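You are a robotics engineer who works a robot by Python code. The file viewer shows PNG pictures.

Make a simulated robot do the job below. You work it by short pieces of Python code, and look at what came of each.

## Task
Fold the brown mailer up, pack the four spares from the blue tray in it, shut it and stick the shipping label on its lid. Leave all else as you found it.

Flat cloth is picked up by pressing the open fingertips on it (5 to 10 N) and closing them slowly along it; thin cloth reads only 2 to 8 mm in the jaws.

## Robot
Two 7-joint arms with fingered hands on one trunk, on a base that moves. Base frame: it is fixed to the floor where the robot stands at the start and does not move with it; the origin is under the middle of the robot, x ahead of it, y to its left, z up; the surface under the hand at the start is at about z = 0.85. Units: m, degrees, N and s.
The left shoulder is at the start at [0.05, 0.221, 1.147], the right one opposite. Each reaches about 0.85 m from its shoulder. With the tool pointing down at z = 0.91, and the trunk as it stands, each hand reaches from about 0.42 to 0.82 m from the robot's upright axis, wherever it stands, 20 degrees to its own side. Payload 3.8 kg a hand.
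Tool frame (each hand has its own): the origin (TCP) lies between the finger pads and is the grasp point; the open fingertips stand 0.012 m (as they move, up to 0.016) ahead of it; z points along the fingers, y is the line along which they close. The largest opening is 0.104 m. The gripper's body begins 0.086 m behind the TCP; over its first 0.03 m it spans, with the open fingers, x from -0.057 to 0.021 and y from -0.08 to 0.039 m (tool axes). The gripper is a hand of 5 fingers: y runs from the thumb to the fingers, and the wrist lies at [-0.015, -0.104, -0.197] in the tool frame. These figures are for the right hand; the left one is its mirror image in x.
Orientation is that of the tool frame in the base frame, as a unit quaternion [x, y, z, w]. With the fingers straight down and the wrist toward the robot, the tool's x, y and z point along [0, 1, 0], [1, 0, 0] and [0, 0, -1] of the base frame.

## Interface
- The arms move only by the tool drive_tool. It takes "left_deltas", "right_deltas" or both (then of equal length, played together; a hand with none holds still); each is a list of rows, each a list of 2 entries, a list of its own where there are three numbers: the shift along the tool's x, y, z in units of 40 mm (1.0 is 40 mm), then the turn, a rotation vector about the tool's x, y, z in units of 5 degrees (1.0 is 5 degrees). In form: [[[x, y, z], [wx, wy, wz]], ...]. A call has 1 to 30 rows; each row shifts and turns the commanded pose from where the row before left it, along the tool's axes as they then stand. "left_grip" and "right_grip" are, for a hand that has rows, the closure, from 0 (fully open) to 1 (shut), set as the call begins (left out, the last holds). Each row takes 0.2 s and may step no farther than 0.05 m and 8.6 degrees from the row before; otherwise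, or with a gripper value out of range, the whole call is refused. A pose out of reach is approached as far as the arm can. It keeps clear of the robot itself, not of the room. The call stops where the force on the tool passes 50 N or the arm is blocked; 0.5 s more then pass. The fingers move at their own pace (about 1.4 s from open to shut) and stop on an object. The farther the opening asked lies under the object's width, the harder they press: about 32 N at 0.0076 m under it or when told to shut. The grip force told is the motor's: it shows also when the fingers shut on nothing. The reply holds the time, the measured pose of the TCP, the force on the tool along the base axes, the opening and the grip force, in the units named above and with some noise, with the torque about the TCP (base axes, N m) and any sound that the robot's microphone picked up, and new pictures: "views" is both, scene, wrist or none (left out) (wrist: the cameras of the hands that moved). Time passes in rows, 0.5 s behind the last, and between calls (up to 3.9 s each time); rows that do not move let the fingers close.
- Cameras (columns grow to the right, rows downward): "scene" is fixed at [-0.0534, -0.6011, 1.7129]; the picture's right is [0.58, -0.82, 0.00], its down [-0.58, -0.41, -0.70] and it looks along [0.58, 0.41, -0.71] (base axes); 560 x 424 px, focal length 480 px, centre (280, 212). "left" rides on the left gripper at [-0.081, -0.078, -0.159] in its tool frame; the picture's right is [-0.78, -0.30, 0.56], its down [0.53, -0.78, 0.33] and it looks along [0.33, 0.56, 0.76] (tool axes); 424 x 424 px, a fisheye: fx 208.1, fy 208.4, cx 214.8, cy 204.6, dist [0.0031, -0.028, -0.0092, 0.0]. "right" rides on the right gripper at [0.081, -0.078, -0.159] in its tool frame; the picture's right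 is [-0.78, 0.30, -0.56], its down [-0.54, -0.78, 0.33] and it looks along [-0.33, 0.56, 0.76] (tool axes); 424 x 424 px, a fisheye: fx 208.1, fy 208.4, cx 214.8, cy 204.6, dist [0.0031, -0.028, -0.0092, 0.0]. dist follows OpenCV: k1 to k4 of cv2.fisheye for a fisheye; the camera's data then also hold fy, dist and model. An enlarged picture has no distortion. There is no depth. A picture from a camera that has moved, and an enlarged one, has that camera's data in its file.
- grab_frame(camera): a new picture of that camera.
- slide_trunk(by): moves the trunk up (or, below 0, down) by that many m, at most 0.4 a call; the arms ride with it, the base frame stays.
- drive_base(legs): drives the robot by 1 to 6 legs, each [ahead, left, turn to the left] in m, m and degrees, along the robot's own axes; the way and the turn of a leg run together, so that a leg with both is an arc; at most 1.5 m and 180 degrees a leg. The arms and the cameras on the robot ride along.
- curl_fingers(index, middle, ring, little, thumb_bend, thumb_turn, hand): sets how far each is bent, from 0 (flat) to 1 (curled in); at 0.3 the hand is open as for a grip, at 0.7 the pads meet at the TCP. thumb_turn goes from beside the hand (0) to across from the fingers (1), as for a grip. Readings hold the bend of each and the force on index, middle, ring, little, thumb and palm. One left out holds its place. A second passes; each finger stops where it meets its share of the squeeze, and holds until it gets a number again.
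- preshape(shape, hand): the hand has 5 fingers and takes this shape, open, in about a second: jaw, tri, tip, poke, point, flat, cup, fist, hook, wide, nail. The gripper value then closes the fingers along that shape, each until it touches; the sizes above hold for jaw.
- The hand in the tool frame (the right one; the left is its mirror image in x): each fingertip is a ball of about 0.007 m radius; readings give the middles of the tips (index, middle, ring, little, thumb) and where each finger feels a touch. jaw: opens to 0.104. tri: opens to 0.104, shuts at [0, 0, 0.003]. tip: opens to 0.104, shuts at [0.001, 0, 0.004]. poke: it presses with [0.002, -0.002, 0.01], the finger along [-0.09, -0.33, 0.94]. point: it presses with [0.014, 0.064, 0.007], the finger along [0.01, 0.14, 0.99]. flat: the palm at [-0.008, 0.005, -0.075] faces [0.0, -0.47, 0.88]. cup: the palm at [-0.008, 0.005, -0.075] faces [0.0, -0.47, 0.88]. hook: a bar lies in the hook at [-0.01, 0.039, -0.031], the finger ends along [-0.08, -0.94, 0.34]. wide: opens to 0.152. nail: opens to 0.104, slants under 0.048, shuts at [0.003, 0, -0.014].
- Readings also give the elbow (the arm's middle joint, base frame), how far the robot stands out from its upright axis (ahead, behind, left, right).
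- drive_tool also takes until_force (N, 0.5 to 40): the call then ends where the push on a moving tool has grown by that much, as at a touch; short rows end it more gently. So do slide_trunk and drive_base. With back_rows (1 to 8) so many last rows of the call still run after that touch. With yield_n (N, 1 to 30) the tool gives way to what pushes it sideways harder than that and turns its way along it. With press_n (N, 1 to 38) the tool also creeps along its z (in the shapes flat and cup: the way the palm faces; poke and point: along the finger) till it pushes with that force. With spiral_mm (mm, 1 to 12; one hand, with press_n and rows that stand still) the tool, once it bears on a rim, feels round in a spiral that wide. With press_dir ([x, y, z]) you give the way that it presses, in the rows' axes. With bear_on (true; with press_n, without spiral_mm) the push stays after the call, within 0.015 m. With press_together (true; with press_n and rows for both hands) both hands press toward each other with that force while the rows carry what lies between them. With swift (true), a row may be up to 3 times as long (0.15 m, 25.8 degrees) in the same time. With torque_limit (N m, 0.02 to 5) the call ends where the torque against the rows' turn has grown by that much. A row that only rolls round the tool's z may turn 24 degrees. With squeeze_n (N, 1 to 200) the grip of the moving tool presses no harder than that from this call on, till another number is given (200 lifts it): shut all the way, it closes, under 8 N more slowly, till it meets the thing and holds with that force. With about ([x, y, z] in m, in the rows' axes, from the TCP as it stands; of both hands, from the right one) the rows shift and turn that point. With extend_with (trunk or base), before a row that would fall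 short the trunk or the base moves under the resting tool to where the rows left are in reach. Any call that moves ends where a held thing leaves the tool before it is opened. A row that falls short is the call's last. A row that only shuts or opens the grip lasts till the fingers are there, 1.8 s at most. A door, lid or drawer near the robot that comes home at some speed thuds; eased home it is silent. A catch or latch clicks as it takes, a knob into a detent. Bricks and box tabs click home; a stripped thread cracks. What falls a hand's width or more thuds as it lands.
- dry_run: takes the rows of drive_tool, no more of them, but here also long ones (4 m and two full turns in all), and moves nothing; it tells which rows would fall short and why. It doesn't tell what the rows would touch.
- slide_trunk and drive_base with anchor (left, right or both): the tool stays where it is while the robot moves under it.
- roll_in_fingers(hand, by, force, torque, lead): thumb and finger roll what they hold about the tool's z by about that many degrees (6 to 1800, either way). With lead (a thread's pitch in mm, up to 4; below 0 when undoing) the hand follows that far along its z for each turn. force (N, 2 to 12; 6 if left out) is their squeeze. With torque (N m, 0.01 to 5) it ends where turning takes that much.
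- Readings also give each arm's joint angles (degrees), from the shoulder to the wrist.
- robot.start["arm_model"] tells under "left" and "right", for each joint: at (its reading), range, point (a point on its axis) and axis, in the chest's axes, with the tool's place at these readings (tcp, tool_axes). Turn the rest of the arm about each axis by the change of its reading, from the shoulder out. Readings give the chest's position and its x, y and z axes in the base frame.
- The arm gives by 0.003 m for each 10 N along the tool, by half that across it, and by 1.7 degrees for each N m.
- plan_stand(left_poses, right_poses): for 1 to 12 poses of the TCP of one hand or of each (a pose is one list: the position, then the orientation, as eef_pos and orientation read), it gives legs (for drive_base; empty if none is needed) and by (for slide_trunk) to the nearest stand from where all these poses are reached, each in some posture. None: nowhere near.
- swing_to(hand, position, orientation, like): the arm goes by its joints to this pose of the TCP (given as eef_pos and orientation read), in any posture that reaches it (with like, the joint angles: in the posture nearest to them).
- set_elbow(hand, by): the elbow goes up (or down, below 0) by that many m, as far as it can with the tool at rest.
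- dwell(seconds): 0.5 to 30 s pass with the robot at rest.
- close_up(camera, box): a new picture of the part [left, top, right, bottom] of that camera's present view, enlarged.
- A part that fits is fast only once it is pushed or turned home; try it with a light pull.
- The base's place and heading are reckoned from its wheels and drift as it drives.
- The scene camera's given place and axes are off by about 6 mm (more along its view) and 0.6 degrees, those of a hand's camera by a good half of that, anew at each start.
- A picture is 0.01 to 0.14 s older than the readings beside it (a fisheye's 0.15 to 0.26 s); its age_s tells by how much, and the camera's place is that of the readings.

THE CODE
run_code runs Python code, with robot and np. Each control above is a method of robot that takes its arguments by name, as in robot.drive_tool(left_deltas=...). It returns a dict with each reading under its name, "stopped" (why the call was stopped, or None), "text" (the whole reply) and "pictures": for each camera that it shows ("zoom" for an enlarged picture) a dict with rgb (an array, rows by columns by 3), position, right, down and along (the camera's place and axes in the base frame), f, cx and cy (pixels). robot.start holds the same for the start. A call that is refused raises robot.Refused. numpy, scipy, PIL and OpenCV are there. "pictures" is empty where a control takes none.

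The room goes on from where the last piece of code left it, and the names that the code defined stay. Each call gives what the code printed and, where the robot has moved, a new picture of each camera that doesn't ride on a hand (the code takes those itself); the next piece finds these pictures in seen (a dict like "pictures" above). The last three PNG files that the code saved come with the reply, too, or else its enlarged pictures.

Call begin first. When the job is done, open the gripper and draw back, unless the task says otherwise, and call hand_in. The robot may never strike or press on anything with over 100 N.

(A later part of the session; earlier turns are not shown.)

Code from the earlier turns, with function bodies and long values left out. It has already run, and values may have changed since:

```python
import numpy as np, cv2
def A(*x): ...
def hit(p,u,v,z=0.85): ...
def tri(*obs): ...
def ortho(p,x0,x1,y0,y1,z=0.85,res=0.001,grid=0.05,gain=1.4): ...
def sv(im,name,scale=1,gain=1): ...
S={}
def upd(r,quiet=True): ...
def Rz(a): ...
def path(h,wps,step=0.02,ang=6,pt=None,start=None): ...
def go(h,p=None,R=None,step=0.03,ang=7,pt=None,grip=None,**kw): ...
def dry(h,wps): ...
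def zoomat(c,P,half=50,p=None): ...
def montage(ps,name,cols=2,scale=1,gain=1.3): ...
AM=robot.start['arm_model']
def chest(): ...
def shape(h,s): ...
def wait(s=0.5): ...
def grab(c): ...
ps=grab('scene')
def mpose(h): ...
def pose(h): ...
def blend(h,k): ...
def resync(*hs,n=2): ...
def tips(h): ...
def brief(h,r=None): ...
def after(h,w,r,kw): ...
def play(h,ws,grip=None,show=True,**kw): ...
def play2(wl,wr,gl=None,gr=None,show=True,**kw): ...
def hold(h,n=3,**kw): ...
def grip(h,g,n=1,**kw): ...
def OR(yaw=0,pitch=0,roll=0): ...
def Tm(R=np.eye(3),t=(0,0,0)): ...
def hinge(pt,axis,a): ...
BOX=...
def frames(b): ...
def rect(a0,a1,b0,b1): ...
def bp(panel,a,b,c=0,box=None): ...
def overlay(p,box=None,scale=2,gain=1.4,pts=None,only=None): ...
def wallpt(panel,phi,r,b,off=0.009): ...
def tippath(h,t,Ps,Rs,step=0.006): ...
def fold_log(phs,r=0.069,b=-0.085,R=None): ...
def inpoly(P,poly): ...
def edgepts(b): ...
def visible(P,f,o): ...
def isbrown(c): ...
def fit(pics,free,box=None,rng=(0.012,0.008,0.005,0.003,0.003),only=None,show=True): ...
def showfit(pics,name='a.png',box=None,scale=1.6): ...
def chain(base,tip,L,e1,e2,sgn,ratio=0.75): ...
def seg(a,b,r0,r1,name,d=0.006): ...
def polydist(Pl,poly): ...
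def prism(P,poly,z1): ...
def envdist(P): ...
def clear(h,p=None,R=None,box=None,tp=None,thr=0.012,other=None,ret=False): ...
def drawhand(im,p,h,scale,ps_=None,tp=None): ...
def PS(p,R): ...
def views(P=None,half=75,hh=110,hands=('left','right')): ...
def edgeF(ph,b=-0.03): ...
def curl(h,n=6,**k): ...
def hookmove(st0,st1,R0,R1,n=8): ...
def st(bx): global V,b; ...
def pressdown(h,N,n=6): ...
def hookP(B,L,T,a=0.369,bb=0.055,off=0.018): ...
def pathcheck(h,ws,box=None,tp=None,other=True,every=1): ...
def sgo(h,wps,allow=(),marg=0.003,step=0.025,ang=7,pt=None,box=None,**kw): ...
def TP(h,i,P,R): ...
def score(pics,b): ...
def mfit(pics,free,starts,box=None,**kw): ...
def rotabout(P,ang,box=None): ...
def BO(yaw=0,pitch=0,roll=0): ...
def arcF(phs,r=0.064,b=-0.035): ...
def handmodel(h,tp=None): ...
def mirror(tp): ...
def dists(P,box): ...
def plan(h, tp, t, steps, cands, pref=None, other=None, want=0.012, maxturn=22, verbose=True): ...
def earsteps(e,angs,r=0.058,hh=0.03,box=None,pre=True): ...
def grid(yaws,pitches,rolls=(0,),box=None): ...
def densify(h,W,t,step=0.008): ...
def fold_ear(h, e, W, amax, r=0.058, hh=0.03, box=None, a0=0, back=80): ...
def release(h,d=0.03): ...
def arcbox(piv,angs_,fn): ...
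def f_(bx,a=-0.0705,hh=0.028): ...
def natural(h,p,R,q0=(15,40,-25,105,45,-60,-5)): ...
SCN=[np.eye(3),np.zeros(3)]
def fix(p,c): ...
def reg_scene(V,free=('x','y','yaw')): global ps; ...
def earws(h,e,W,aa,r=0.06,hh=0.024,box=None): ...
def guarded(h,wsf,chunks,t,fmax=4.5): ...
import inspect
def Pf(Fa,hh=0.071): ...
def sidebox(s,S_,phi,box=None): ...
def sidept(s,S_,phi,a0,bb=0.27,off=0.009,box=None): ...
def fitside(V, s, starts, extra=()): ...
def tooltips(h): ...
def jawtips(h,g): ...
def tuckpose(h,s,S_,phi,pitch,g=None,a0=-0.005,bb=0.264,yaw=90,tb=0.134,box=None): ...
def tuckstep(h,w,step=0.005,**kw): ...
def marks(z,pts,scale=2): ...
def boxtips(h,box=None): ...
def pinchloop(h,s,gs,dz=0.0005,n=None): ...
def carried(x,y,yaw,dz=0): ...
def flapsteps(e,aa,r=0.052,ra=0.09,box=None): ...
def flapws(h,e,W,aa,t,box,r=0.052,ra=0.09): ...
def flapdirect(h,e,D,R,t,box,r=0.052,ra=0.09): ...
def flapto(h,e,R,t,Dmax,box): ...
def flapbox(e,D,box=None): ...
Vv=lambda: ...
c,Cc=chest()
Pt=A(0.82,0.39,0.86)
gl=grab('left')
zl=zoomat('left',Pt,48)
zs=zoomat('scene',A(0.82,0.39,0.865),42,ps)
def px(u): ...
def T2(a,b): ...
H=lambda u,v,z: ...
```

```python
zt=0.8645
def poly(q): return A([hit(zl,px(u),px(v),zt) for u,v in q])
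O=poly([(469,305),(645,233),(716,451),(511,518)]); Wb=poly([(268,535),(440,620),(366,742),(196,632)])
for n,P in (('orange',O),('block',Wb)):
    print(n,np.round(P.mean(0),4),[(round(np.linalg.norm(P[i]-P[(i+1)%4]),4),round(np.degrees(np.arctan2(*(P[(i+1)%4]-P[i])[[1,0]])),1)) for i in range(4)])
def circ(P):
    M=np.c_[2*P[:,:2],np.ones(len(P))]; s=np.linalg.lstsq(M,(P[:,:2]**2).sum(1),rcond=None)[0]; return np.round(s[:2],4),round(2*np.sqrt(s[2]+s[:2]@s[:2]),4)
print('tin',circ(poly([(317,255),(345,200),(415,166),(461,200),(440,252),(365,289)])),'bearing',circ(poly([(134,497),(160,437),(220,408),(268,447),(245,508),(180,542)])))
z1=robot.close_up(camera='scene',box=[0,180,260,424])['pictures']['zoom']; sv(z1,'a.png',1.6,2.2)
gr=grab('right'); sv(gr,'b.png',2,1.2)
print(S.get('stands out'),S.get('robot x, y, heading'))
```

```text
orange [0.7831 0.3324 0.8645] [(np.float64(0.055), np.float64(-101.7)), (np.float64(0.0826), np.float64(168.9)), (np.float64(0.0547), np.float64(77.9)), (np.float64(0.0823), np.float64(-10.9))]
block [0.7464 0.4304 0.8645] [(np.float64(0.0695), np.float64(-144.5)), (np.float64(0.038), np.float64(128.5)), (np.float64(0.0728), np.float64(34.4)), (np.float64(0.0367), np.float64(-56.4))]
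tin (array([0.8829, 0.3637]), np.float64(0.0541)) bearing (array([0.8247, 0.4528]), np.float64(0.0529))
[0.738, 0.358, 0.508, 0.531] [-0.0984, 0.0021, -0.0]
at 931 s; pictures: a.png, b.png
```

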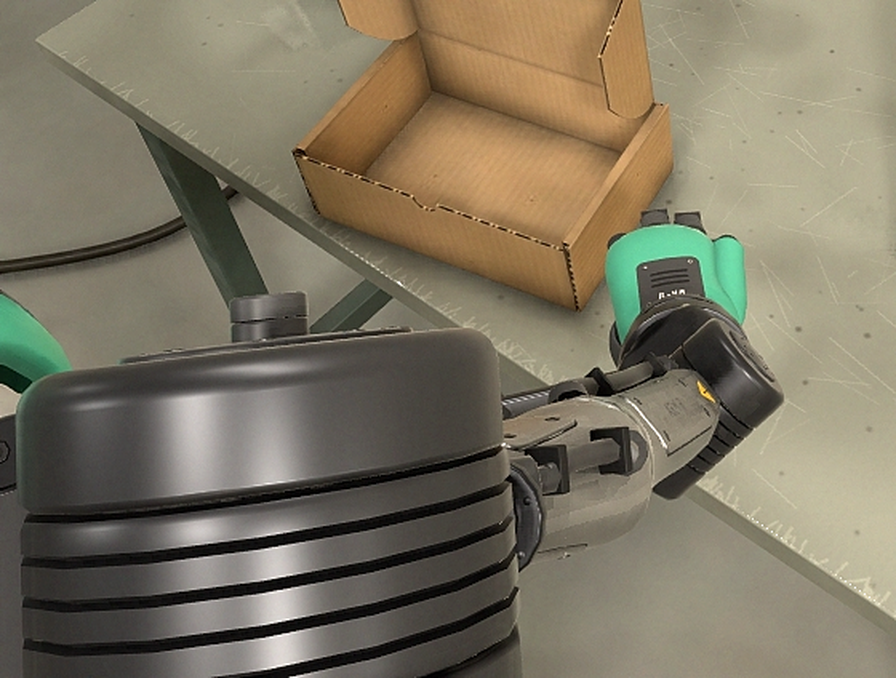

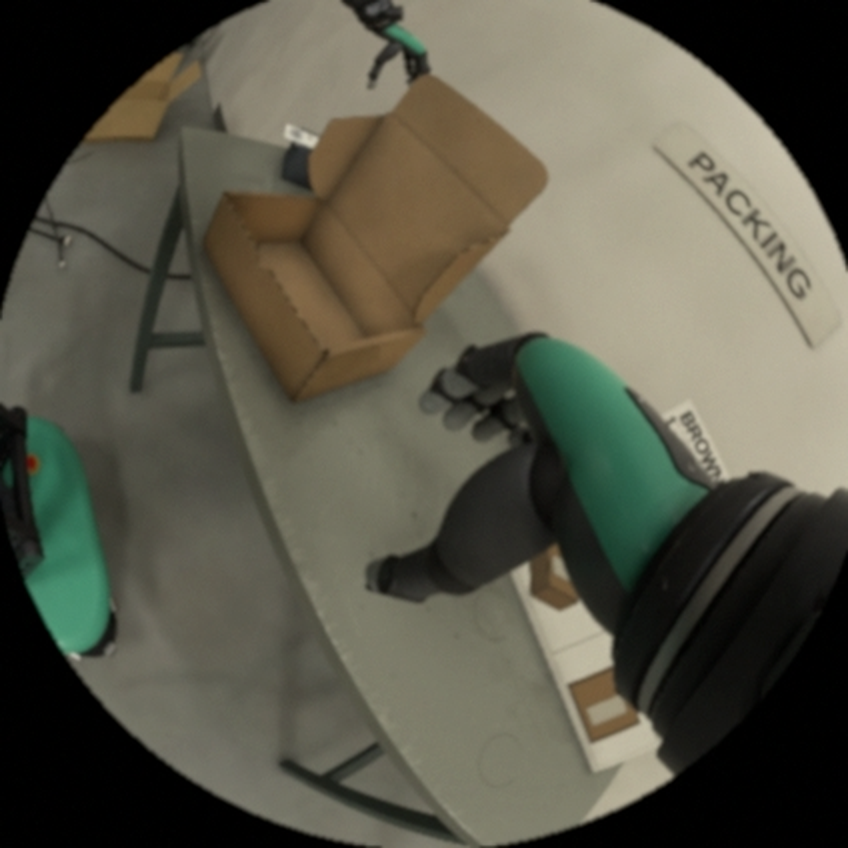

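```python
print('leg foot',hit(gr,137/2,391/2,0.0), hit(ps,116,350,0.0))
print('right leg foot',hit(gr,283/2,765/2,0.0))
for z in (0.1,0.2,0.27): print(z,[np.round(hit(gr,u/2,v/2,z)[:2],2).tolist() for u,v in [(35,418),(68,435),(90,490),(108,600),(100,640),(75,652)]])
print('wheel',hit(gr,113/2,640/2,0.03))
items={'tin':(A(0.8829,0.3637),0.054),'bearing':(A(0.8247,0.4528),0.053),'block':(A(0.7464,0.4304),0.0375),'orange':(A(0.7831,0.3324),0.055)}
poses=[PS(A(0.883,0.364,0.864),OR(-10,0)),PS(A(0.825,0.453,0.864),OR(0,0)),PS(A(0.746,0.43,0.864),OR(-55,0)),PS(A(0.783,0.332,0.864),OR(-11,0)),PS(A(0.40,0.02,0.866),OR(-40,0))]
r=robot.plan_stand(left_poses=poses); print(r['text'])
r=robot.plan_stand(left_poses=poses[:4]); print(r['text'])
```

```text
leg foot [0.3515 0.4681 0.    ] [0.334  0.4695 0.    ]
right leg foot [ 0.3427 -0.7237  0.    ]
0.1 [[-0.02, 0.35], [0.09, 0.29], [0.14, 0.12], [0.1, -0.15], [0.04, -0.24], [-0.06, -0.26]]
0.2 [[-0.01, 0.29], [0.1, 0.23], [0.14, 0.08], [0.11, -0.17], [0.05, -0.25], [-0.04, -0.27]]
0.27 [[0.0, 0.25], [0.1, 0.19], [0.14, 0.06], [0.11, -0.18], [0.05, -0.25], [-0.03, -0.27]]
wheel [ 0.0713 -0.246   0.03  ]
legs: [[0.225, 0.15, 0.0], [0.0, 0.0, -15.0]]
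by: -0.2
legs: [[0.225, 0.15, 0.0], [0.0, 0.0, -30.0]]
by: -0.2
at 931 s; pictures: scene
```

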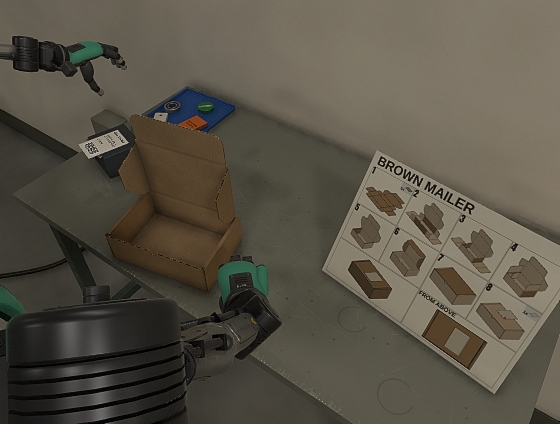

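```python
go('left',A(0.36,0.42,1.15),OR(-15,20),step=0.035)
natural('left',A(0.25,0.46,1.16),OR(-25,10))
go('right',A(0.27,-0.33,1.12),OR(40,10),step=0.035)
natural('right',A(0.25,-0.38,1.16),OR(30,10))
r=robot.slide_trunk(by=-0.10); upd(r); print(r['stopped']); resync('left'); resync('right')
c,Cc=chest(); print('chest',np.round(c,3),'shoulder',np.round(c+Cc@A(AM['left']['point'][1]),3)); brief('left'); brief('right')
gr=grab('right'); gl=grab('left'); 
pts=[(A(-0.0985+dx,0,z),(0,255,255)) for dx in (0.1,0.15,0.2) for z in (0.7,0.85,0.93,1.0)]
montage([marks(gl,pts,2),marks(gr,pts,2)],'a.png',cols=2,gain=0.7)
```

```text
l p [0.3604 0.4177 1.1505] z [ 0.33 -0.08 -0.94] y [ 0.91 -0.24  0.34] F [0.2, 0.4, 0.6] w 0.0751 ff [0.0, 0.0, 0.0, 0.0, 0.0] J [4, 132, -32, 115, 51, 13, 65]
[   2.   40.   50.  116.   75. -104.  -28.] 2.7059596708060394e-05
l p [0.2505 0.4595 1.1597] z [ 0.16 -0.07 -0.98] y [ 0.89 -0.42  0.17] F [-0.1, 0.0, -1.2] w 0.0751 ff [0.0, 0.0, 0.0, 0.0, 0.0] J [-29, 55, 61, 116, 93, -81, -26]
r p [ 0.2714 -0.3277  1.1227] z [ 0.13  0.11 -0.98] y [0.75 0.63 0.17] F [-0.1, 0.6, 0.7] w 0.0799 ff [0.1, 0.0, 0.1, 0.0, 0.0] J [0, 146, -33, 127, 41, 30, 64]
[   1.   38.   44.  127.   76. -102.  -21.] 2.799942625976542e-05
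r p [ 0.2489 -0.3808  1.1601] z [ 0.15  0.09 -0.98] y [0.86 0.49 0.18] F [0.3, 0.3, 0.3] w 0.0799 ff [0.0, 0.0, 0.0, 0.0, 0.0] J [-32, 57, 58, 127, 93, -76, -18]
None
chest [-0.103  0.     1.196] shoulder [-0.063  0.221  1.192]
l p [0.2497 0.4594 1.0604] z [ 0.16 -0.07 -0.98] y [ 0.89 -0.42  0.17] F [-0.3, 0.5, 1.0] w 0.0751 ff [0.1, 0.1, 0.0, 0.0, 0.0] J [-10, 46, 58, 119, 86, -95, -26]
r p [ 0.2501 -0.381   1.0602] z [ 0.15  0.09 -0.98] y [0.86 0.49 0.18] F [-0.2, 0.0, -0.4] w 0.0799 ff [0.0, 0.0, 0.0, 0.0, 0.0] J [-12, 46, 53, 130, 87, -91, -18]
at 946 s; pictures: scene, a.png
```

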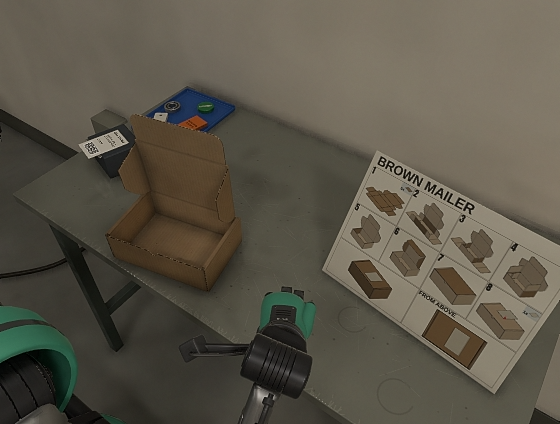

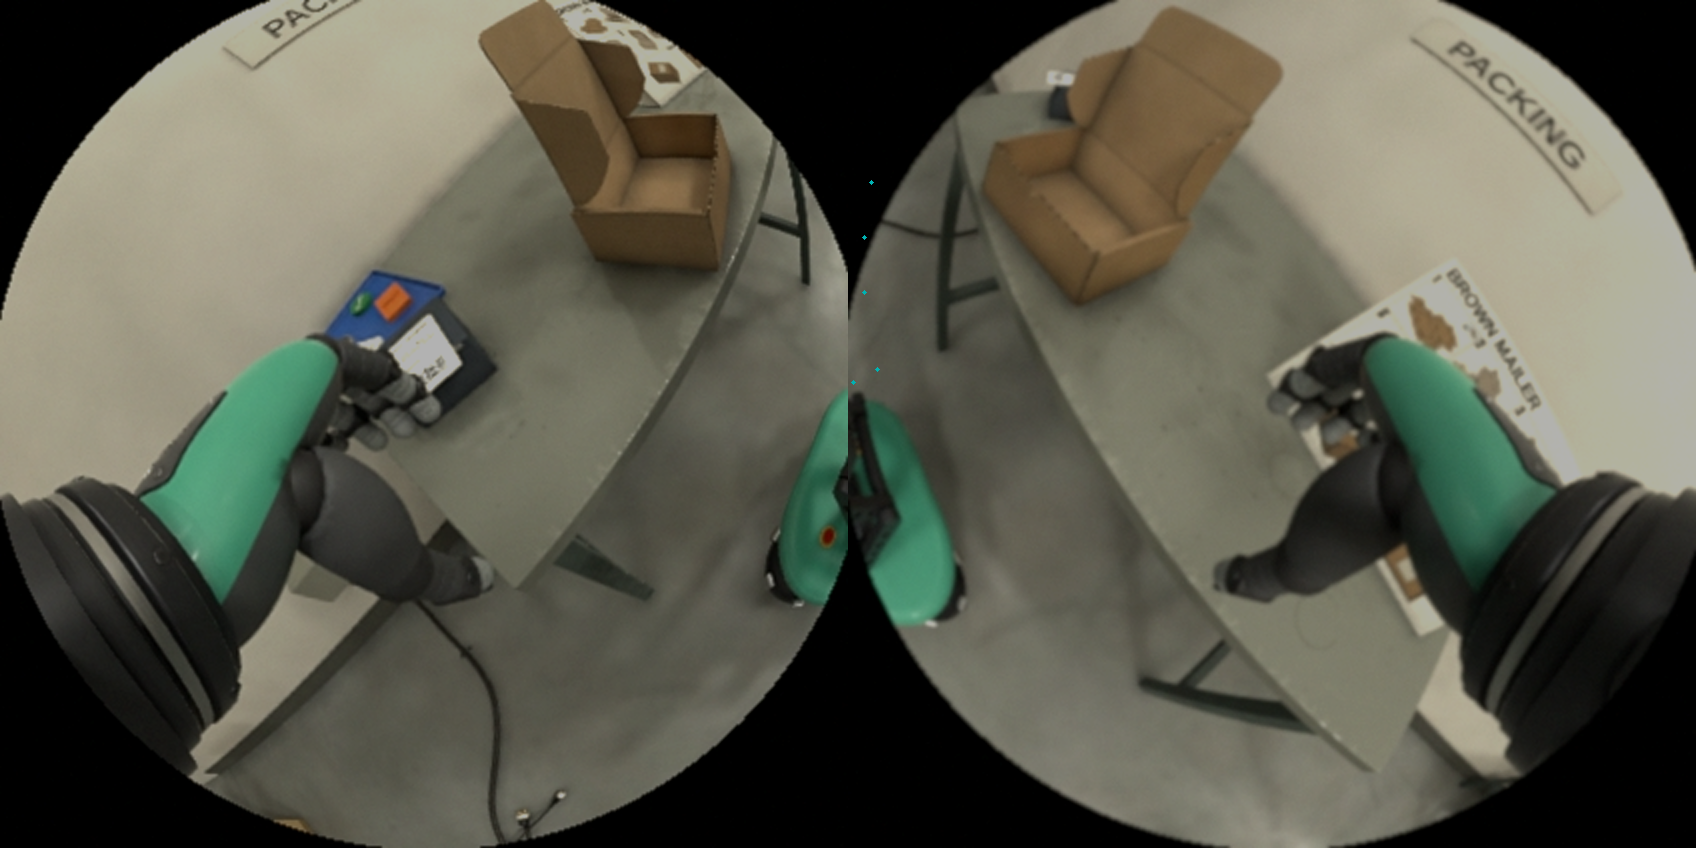

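```python
go('right',A(0.25,-0.36,1.06),OR(95,10),step=0.03); wait()
gr=grab('right')
pts=[(A(-0.0985+dx,0,z),(0,255,255) if dx!=0.15 else (255,255,0)) for dx in (0.0,0.05,0.1,0.15,0.2) for z in (0.5,0.7,0.85,0.93,1.0,1.1)]
sv(marks(gr,pts,2.5),'a.png',1,0.7)
```

```text
r p [ 0.2496 -0.3602  1.06  ] z [-0.02  0.17 -0.99] y [-0.1   0.98  0.17] F [-0.2, 0.3, 0.4] w 0.0799 ff [0.0, 0.1, 0.1, 0.1, 0.0] J [10, 74, 15, 101, 126, -104, -73]
at 949 s; pictures: scene, a.png
```

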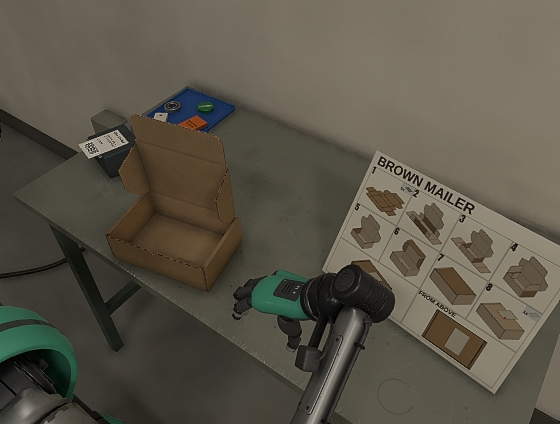

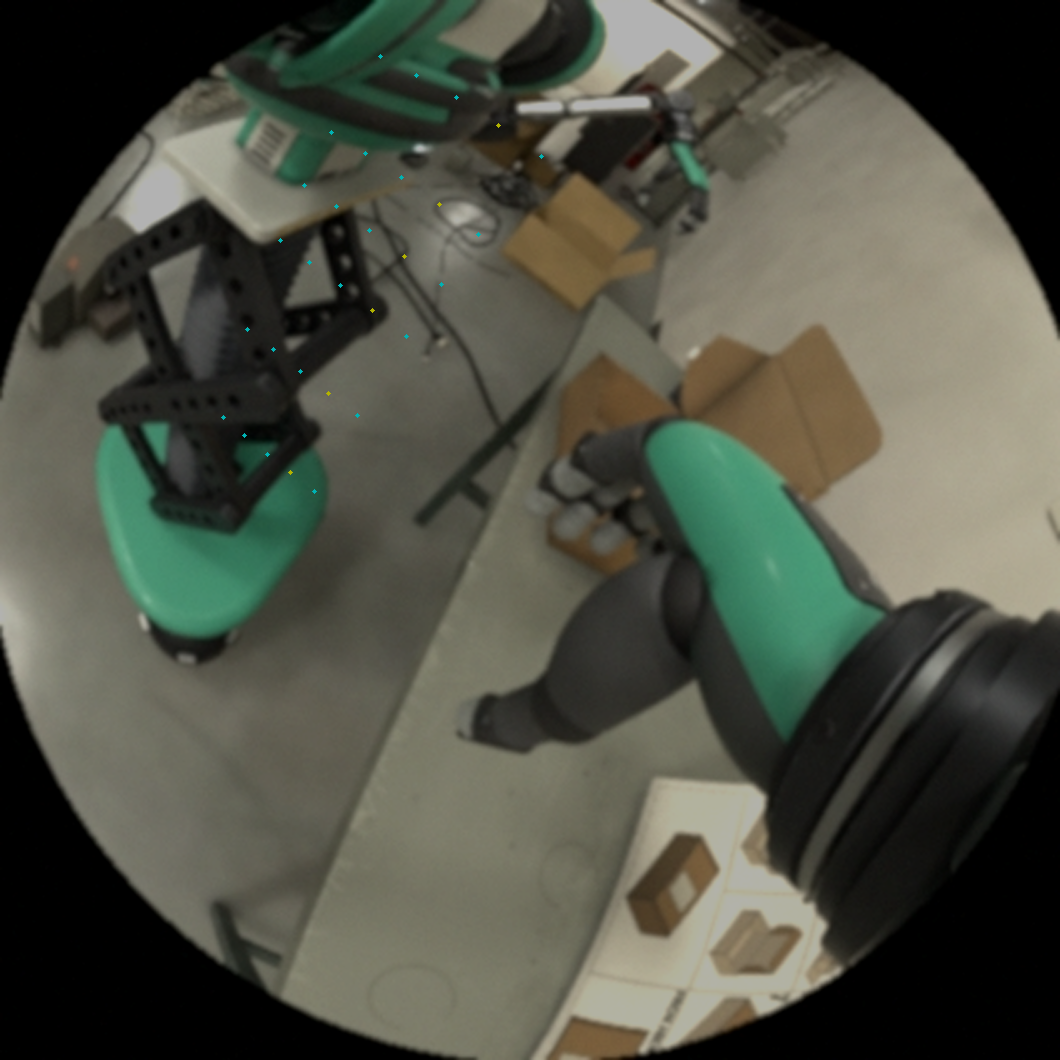

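```python
go('right',A(0.25,-0.38,1.06),OR(40,10),step=0.03)
print(S['left_elbow'],S['right_elbow'])
def drive(legs,**kw):
    r=robot.drive_base(legs=legs,**kw); upd(r); print('stopped',r['stopped'],S['robot x, y, heading'],[l for l in r['text'].split('\n') if 'heard' in l]); resync('left'); resync('right'); return r
drive([[0,0.168,0],[0,0,-32]])
x,y,hd=S['robot x, y, heading']; d=Rz(hd).T@A(0.06-x,0.17-y,0)
drive([[float(d[0]),float(d[1]),0]])
brief('left'); brief('right'); c,Cc=chest(); print('shoulder',np.round(c+Cc@A(AM['left']['point'][1]),3),S['left_elbow'],S['right_elbow'])
V=views(bp('floor',0.05,0,0.14),half=85); showfit(V,'a.png',scale=1.4)
```

```text
r p [ 0.2493 -0.3788  1.0591] z [ 0.13  0.11 -0.99] y [0.75 0.63 0.17] F [0.2, 0.0, 0.1] w 0.0799 ff [0.1, 0.1, 0.1, 0.0, 0.0] J [-13, 50, 52, 125, 95, -91, -28]
[-0.0953, 0.4516, 1.0129] [-0.0959, -0.4587, 1.0277]
stopped None [-0.0982, 0.1604, -31.6] []
stopped None [0.0533, 0.1723, -32.1] []
l p [0.596  0.3752 1.0613] z [ 0.1  -0.14 -0.98] y [ 0.54 -0.82  0.17] F [-0.1, 0.6, 0.2] w 0.0751 ff [0.1, 0.1, 0.1, 0.0, 0.0] J [-10, 46, 58, 119, 85, -95, -26]
r p [ 0.1523 -0.3364  1.0584] z [ 0.17  0.02 -0.99] y [0.97 0.14 0.17] F [0.0, -0.5, 0.4] w 0.0799 ff [0.1, 0.1, 0.0, 0.1, 0.0] J [-13, 50, 52, 125, 95, -91, -28]
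shoulder [0.204 0.339 1.193] [0.297, 0.5497, 1.0131] [-0.1847, -0.2215, 1.024]
at 961 s; pictures: scene, a.png
```

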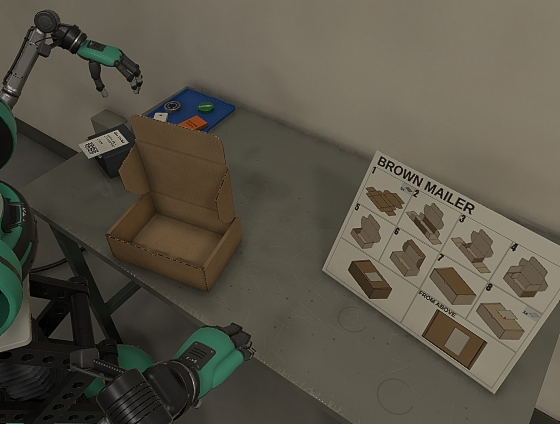

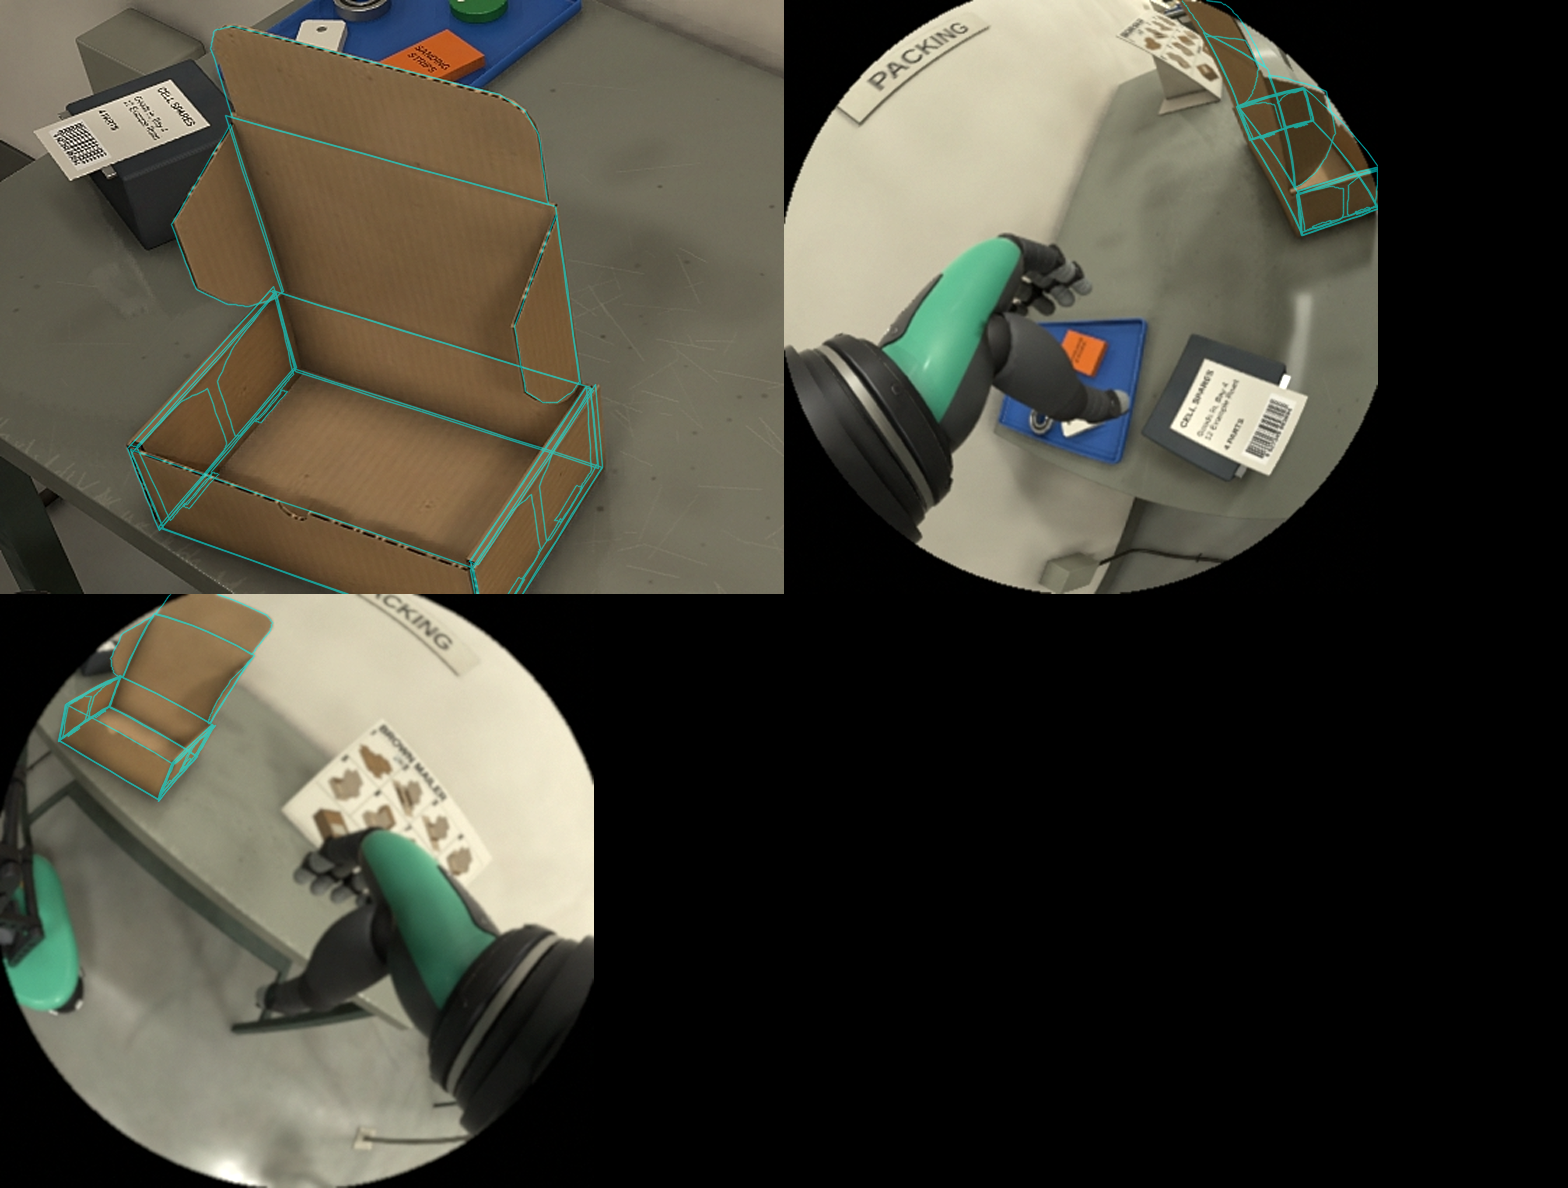

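```python
h='left'
zlab=zoomat('left',A(0.52,0.40,0.92),55)
shape(h,'tri'); grip(h,0.04); hold(h,2); print(S['left_fingertips'],S['left_bend'],S['left_grip_width'])
wp=[(A(0.70,0.35,1.02),OR(-25,5)),(A(0.775,0.345,0.95),OR(-11,0))]
print(dry(h,wp+[(A(0.783,0.332,0.864),OR(-11,0)),(A(0.883,0.364,0.9),OR(30,0)),(A(0.883,0.364,0.864),OR(30,0))]))
sgo(h,wp,step=0.03); wait(); print(S['left_elbow'])
gl=grab('left'); zl=zoomat('left',A(0.80,0.37,0.86),75)
im=ortho(gl,0.66,0.96,0.26,0.52,z=0.8645,res=0.0004,grid=0.02,gain=1.2); sv(im,'a.png'); sv(zl,'b.png',2,1.2); sv(zlab,'c.png',2)
```

```text
l p [0.596  0.3752 1.0613] z [ 0.1  -0.14 -0.98] y [ 0.54 -0.82  0.17] F [-0.1, 0.9, 0.2] w 0.1005 ff [0.0, 0.0, 0.1, 0.0, 0.0] J [-10, 46, 58, 119, 85, -95, -26]
l p [0.596  0.3752 1.0613] z [ 0.1  -0.14 -0.98] y [ 0.54 -0.82  0.17] F [-0.1, 0.0, 0.1] w 0.1008 ff [0.0, 0.0, 0.0, 0.1, 0.0] J [-10, 46, 58, 119, 85, -95, -26]
[[-0.009, 0.0558, 0.0046], [0.009, 0.0568, 0.0041], [0.0248, -0.007, -0.0549], [0.0365, -0.0091, -0.0611], [-0.0004, -0.058, 0.0022]] [0.32, 0.31, 0.95, 0.96, 0.31, 0.97] 0.1008
every row is in reach
left fingertips at the last pose, as now bent (base frame): [[0.936, 0.385, 0.859], [0.927, 0.401, 0.859], [0.864, 0.383, 0.918], [0.857, 0.391, 0.924], [0.832, 0.336, 0.861]]
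l p [0.7757 0.3468 0.949 ] z [ 0. -0. -1.] y [ 0.98 -0.19  0.  ] F [1.2, -0.8, 0.1] w 0.1008 ff [0.0, 0.0, 0.0, 0.0, 0.0] J [19, 63, 2, 91, 50, -71, 22]
[0.391, 0.5298, 1.0733]
at 966 s; pictures: scene, a.png, b.png, c.png
```

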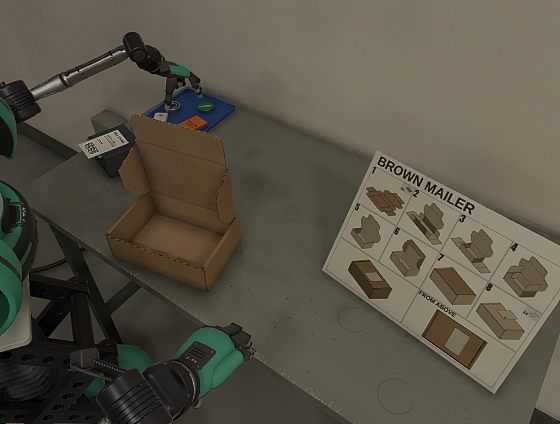

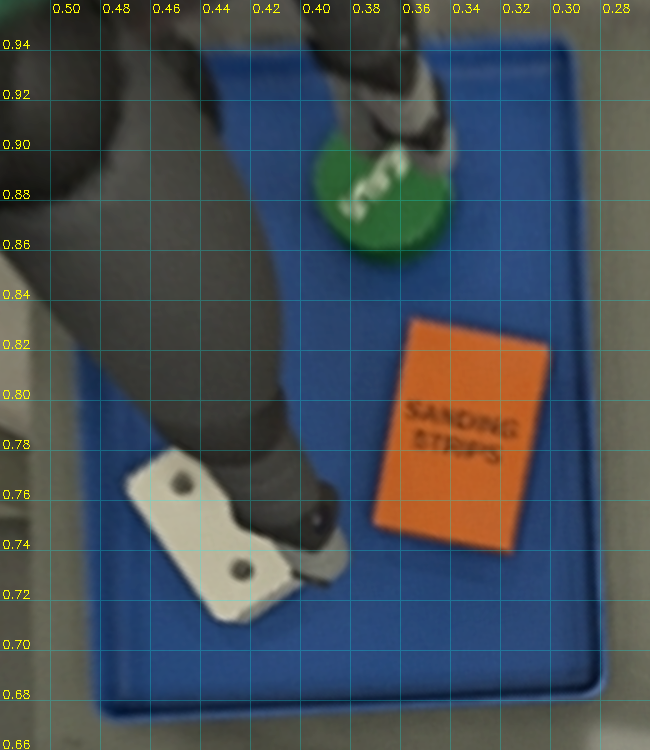

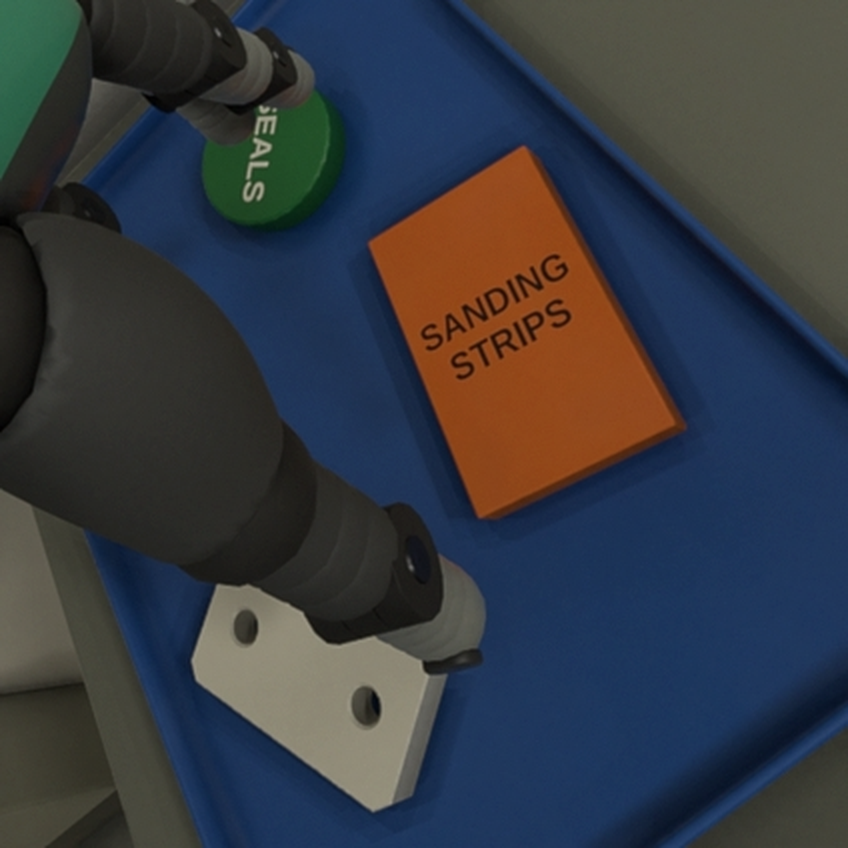

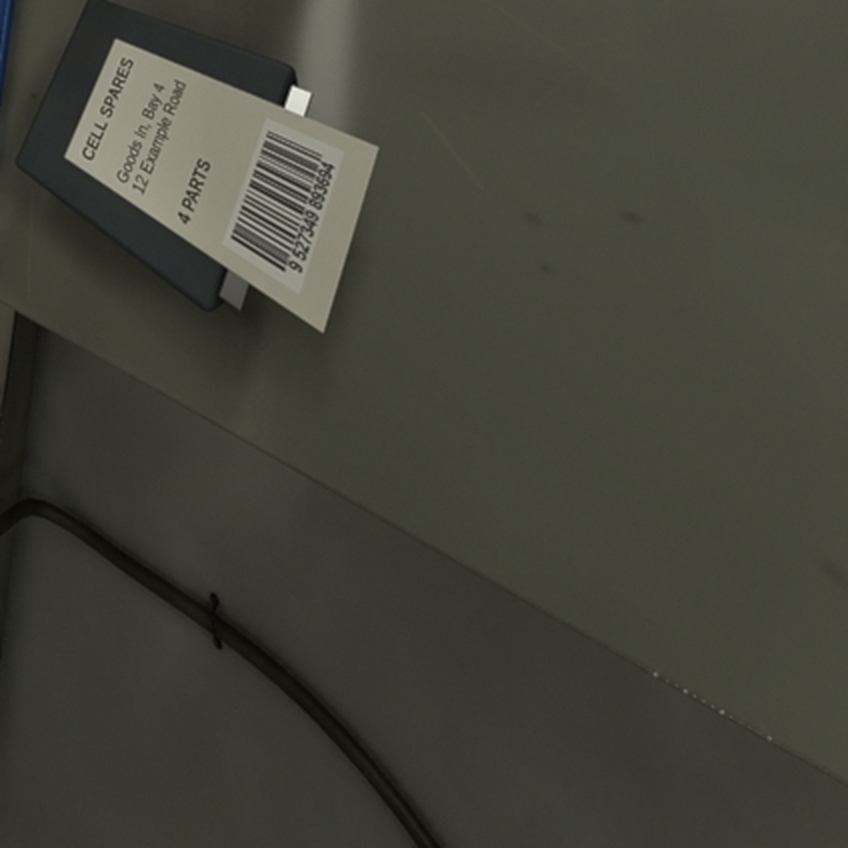

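```python
def pick(h,xy,R,g_open,zfloor=None,squeeze=10,lift=0.05):
    go(h,A(xy[0],xy[1],0.90),R,step=0.02,grip=g_open); 
    go(h,A(xy[0],xy[1],0.872),R,step=0.007); hold(h,1,show=False)
    r=go(h,A(xy[0],xy[1],0.860),R,step=0.0015,until_force=3.0); print('stopped',r['stopped'] if isinstance(r,dict) else r)
    pm,_=mpose(h); print('touch z',round(pm[2],4),np.round(tips(h),4).tolist())
    if pm[2]>0.869: raise RuntimeError('touched too high')
    go(h,A(xy[0],xy[1],pm[2]+0.0012),R,step=0.003,show=False)
    grip(h,1.0,n=5,squeeze_n=squeeze); hold(h,2)
    p,R=pose(h); go(h,p+A(0,0,0.012),R,step=0.004,show=False); go(h,p+A(0,0,lift),R,step=0.012); wait()
    return pm[2]+0.0012
zg=pick(h,(0.7865,0.3353),OR(-10.5,0),0.04)
z=zoomat('left',pose(h)[0],70); z2=zoomat('scene',pose(h)[0]+A(0,0,-0.01),35,ps); montage([z['rgb'],z2['rgb']],'a.png',cols=2,gain=1.3)
```

```text
l p [0.7858 0.3335 0.8988] z [-0. -0. -1.] y [ 0.98 -0.18 -0.  ] F [0.1, -0.7, -1.0] w 0.1008 ff [0.0, 0.0, 0.0, 0.1, 0.0] J [21, 58, -3, 86, 45, -66, 22]
l p [0.7865 0.3358 0.8707] z [-0. -0. -1.] y [ 0.98 -0.18 -0.  ] F [-0.9, 0.0, -0.6] w 0.1008 ff [0.0, 0.0, 0.1, 0.1, 0.1] J [19, 56, -4, 84, 44, -63, 21]
  >> stopped in row 8 (left hand): the force on the tool changed by as much as was asked; the commanded pose now lies on the row's line, as far along as the tool got
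l p [0.7848 0.3353 0.8645] z [ 0. -0. -1.] y [ 0.98 -0.18  0.  ] F [0.8, -0.3, 1.4] w 0.1006 ff [0.1, 0.9, 0.0, 0.0, 0.0] J [19, 56, -4, 84, 43, -62, 21]
stopped stopped in row 8 (left hand): the force on the tool changed by as much as was asked; the commanded pose now lies on the row's line, as far along as the tool got
touch z 0.8645 [[0.8381, 0.3163, 0.8602], [0.8423, 0.3338, 0.8606], [0.7822, 0.3611, 0.9193], [0.7822, 0.373, 0.9255], [0.7277, 0.3454, 0.862]]
l p [0.7872 0.3338 0.8657] z [-0. -0. -1.] y [ 0.98 -0.18 -0.  ] F [1.3, -0.4, -0.6] w 0.0882 ff [0.2, 6.4, 0.0, 0.1, 6.5] J [20, 56, -4, 84, 43, -62, 21]
l p [0.7872 0.3337 0.8657] z [-0. -0. -1.] y [ 0.98 -0.18 -0.  ] F [-0.5, 0.3, -0.1] w 0.0876 ff [0.4, 6.7, 0.0, 0.0, 6.8] J [19, 56, -4, 84, 43, -62, 21]
l p [0.7884 0.3336 0.9165] z [-0. -0. -1.] y [ 0.98 -0.18 -0.  ] F [-1.0, -0.5, 0.1] w 0.0872 ff [0.0, 6.5, 0.0, 0.1, 6.5] J [22, 59, -3, 87, 46, -68, 21]
at 978 s; pictures: scene, a.png
```

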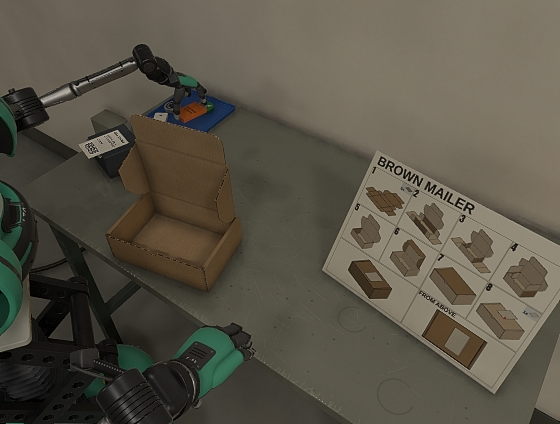

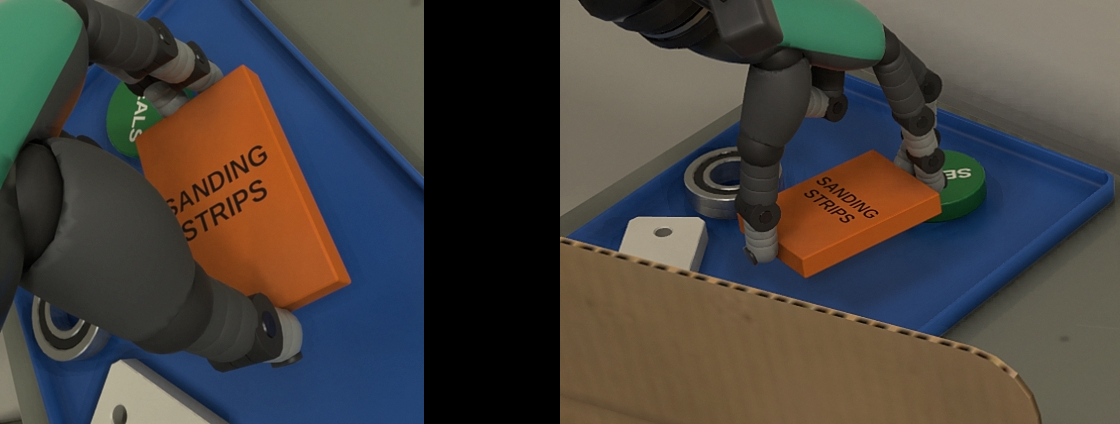

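```python
grip('left',1.0,n=2,squeeze_n=15)
h='right'; grip(h,0.65)
pg=bp('F',-0.0805-0.05,0.005,-0.001); Rg=BO(0,-8)
wp=[(A(0.27,-0.2,1.02),OR(20,-5)),(pg+A(0,0,0.06),Rg),(pg,Rg)]
print(dry(h,wp))
sgo(h,wp[:2],step=0.025); wait()
V=views(bp('floor',0.05,0,0.14),half=85,hands=('right',))
bw=fit(V[1:],['x','y','yaw'],box=BOX,show=False); bs=fit(V[:1],['x','y','yaw'],box=BOX,show=False)
print('wrist',[round(bw[k],4) for k in ('x','y','yaw')],'scene',[round(bs[k],4) for k in ('x','y','yaw')])
showfit(V,'a.png',box=bw,scale=1.4); print(S['right_elbow'])
```

```text
l p [0.7886 0.3337 0.9163] z [-0. -0. -1.] y [ 0.98 -0.18 -0.  ] F [0.0, 0.5, -0.9] w 0.0872 ff [2.5, 9.0, 0.0, 0.0, 11.7] J [22, 59, -3, 87, 46, -68, 21]
r p [ 0.1524 -0.3364  1.0584] z [ 0.17  0.02 -0.99] y [0.97 0.14 0.17] F [-0.1, -0.9, 0.1] w 0.0362 ff [0.0, 0.0, 0.0, 0.0, 0.0] J [-13, 50, 52, 125, 95, -91, -28]
every row is in reach
right fingertips at the last pose, as now bent (base frame): [[0.343, 0.019, 0.895], [0.347, 0.002, 0.895], [0.352, -0.013, 0.899], [0.359, -0.028, 0.91], [0.295, 0.002, 0.903]]
r p [0.3214 0.0036 0.964 ] z [-0.14 -0.03 -0.99] y [ 0.96  0.22 -0.14] F [-0.7, -0.7, 0.3] w 0.0362 ff [0.0, 0.1, 0.0, 0.0, 0.0] J [-52, 147, 58, 138, 70, -47, 67]
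wrist [0.4043, 0.0211, 13.2148] scene [0.4005, 0.0192, 12.2931]
[0.0879, -0.2726, 1.3226]
at 984 s; pictures: scene, a.png
```

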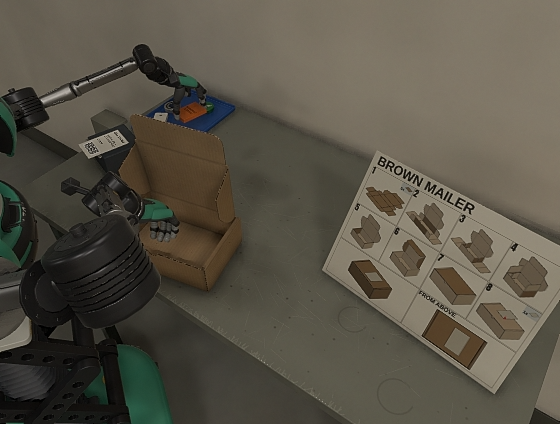

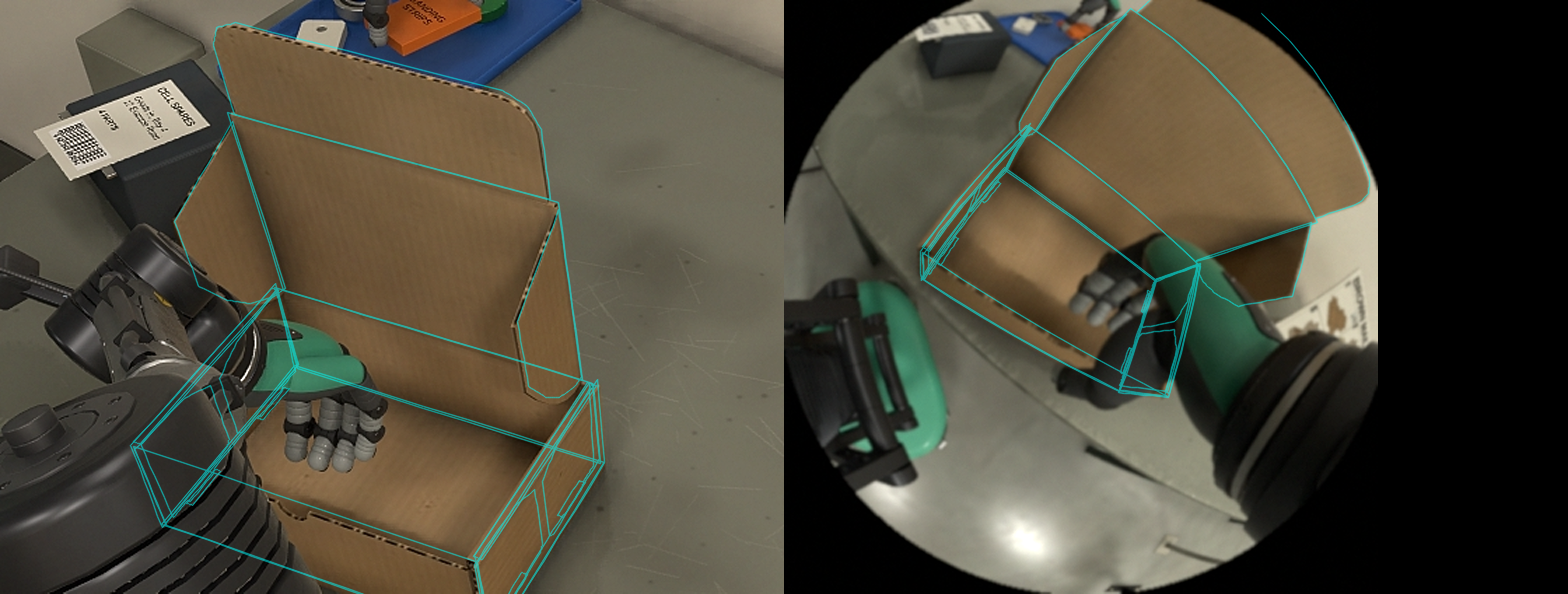

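```python
SCN[1]=SCN[1]+A(0.0035,0.002,0); ps=grab('scene'); BOX.update(x=0.4042,y=0.0215,yaw=12.9)
pg=bp('F',-0.0805-0.05,0.005,-0.001); Rg=BO(0,-8)
T0=Tm(Rz(BOX['yaw']),(BOX['x'],BOX['y'],BOX['z'])); x0,y0,w0=BOX['x'],BOX['y'],BOX['yaw']
wp=[carried(x0+(0.46-x0)*s,y0+(0.0-y0)*s,w0+(-38-w0)*s,0.0003) for s in np.linspace(0,1,9)[1:]]
d=dry(h,[(pg,Rg)]+wp); print(d)
sgo(h,[(pg,Rg)],step=0.012); grip(h,1.0,n=3,squeeze_n=12); hold(h,2)
play(h,path(h,wp,step=0.006,ang=2.5)); wait()
p,R=pose(h); tuckstep(h,(p,R,0.8),squeeze_n=200); tuckstep(h,(p,R,0.62))
BOX.update(x=0.46,y=0,yaw=-38); go(h,p+A(0,0,0.07),R,step=0.015); wait()
V=views(bp('floor',0.05,0,0.1),half=85,hands=('right',)); BOX.update(mfit(V,['x','y','yaw','DR','B','L','DL','F'],[{},{'yaw':-33},{'yaw':-43}])); Rb=Rz(BOX['yaw']); showfit(V,'a.png',scale=1.4); print(S['right_elbow'])
```

```text
right hand would fall short: row 1, 2, 3, 4, 5, 6, 7, 8, 9 (row 1: joint 1, 2 at its end (1 is at the shoulder); short by 0.007 m and 0.0 degrees; another posture of the arm reaches the last pose; with extend_with the robot looks for a place from which the rows are in reach)
right fingertips at the last pose, as now bent (base frame): [[0.422, 0.045, 0.895], [0.411, 0.032, 0.895], [0.403, 0.018, 0.898], [0.396, 0.004, 0.91], [0.379, 0.072, 0.903]]
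  >> right hand out of reach, approached as far as the arm can: row 6 (row 6: joint 1, 2 at its end (1 is at the shoulder); short by 0.011 m and 0.0 degrees)
r p [0.3225 0.0084 0.9127] z [-0.14 -0.03 -0.99] y [ 0.96  0.22 -0.14] F [-0.2, -0.4, -0.6] w 0.0362 ff [0.0, 0.1, 0.0, 0.0, 0.1] J [-67, 147, 60, 135, 56, -52, 70]
r p [0.3223 0.0085 0.9127] z [-0.14 -0.03 -0.99] y [ 0.96  0.22 -0.14] F [-0.4, 0.3, 0.5] w 0.0 ff [6.2, 2.4, 1.6, 0.1, 10.5] J [-67, 147, 60, 135, 56, -52, 70]
r p [0.3223 0.0086 0.9127] z [-0.13 -0.03 -0.99] y [ 0.97  0.22 -0.13] F [0.1, 0.1, 0.8] w 0.0 ff [6.4, 2.6, 1.5, 0.0, 10.4] J [-67, 147, 60, 135, 56, -52, 70]
  >> right hand out of reach, approached as far as the arm can: row 1 (row 1: joint 1, 2 at its end (1 is at the shoulder); short by 0.005 m and 2.0 degrees)
r p [0.3234 0.0084 0.9132] z [-0.13 -0.03 -0.99] y [ 0.97  0.21 -0.14] F [-0.5, 0.0, 1.6] w 0.0 ff [6.2, 2.5, 1.7, 0.0, 10.5] J [-67, 147, 60, 136, 56, -52, 71]
r p [0.3231 0.0081 0.9128] z [-0.13 -0.03 -0.99] y [ 0.97  0.21 -0.14] F [0.1, 1.5, 0.1] w 0.0204 ff [0.0, 0.0, 0.0, 0.0, 0.0] J [-67, 147, 60, 136, 56, -52, 71]
r p [0.3234 0.0081 0.9136] z [-0.13 -0.03 -0.99] y [ 0.97  0.21 -0.13] F [0.8, 0.3, -0.2] w 0.0391 ff [0.0, 0.0, 0.0, 0.0, 0.0] J [-67, 147, 60, 136, 56, -52, 71]
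r p [0.3247 0.0077 0.9825] z [-0.13 -0.03 -0.99] y [ 0.97  0.21 -0.13] F [0.1, -0.4, 0.2] w 0.0391 ff [0.0, 0.1, 0.1, 0.0, 0.1] J [-58, 144, 67, 137, 73, -54, 64]
mfit {'x': 0.472, 'y': 0.0057, 'yaw': -42.5, 'DR': 65.6, 'B': 86.9, 'L': 7.8, 'DL': 81.2, 'F': 79.9} [123, 102, 124]
[0.0848, -0.2843, 1.2966]
at 995 s; pictures: scene, a.png
```

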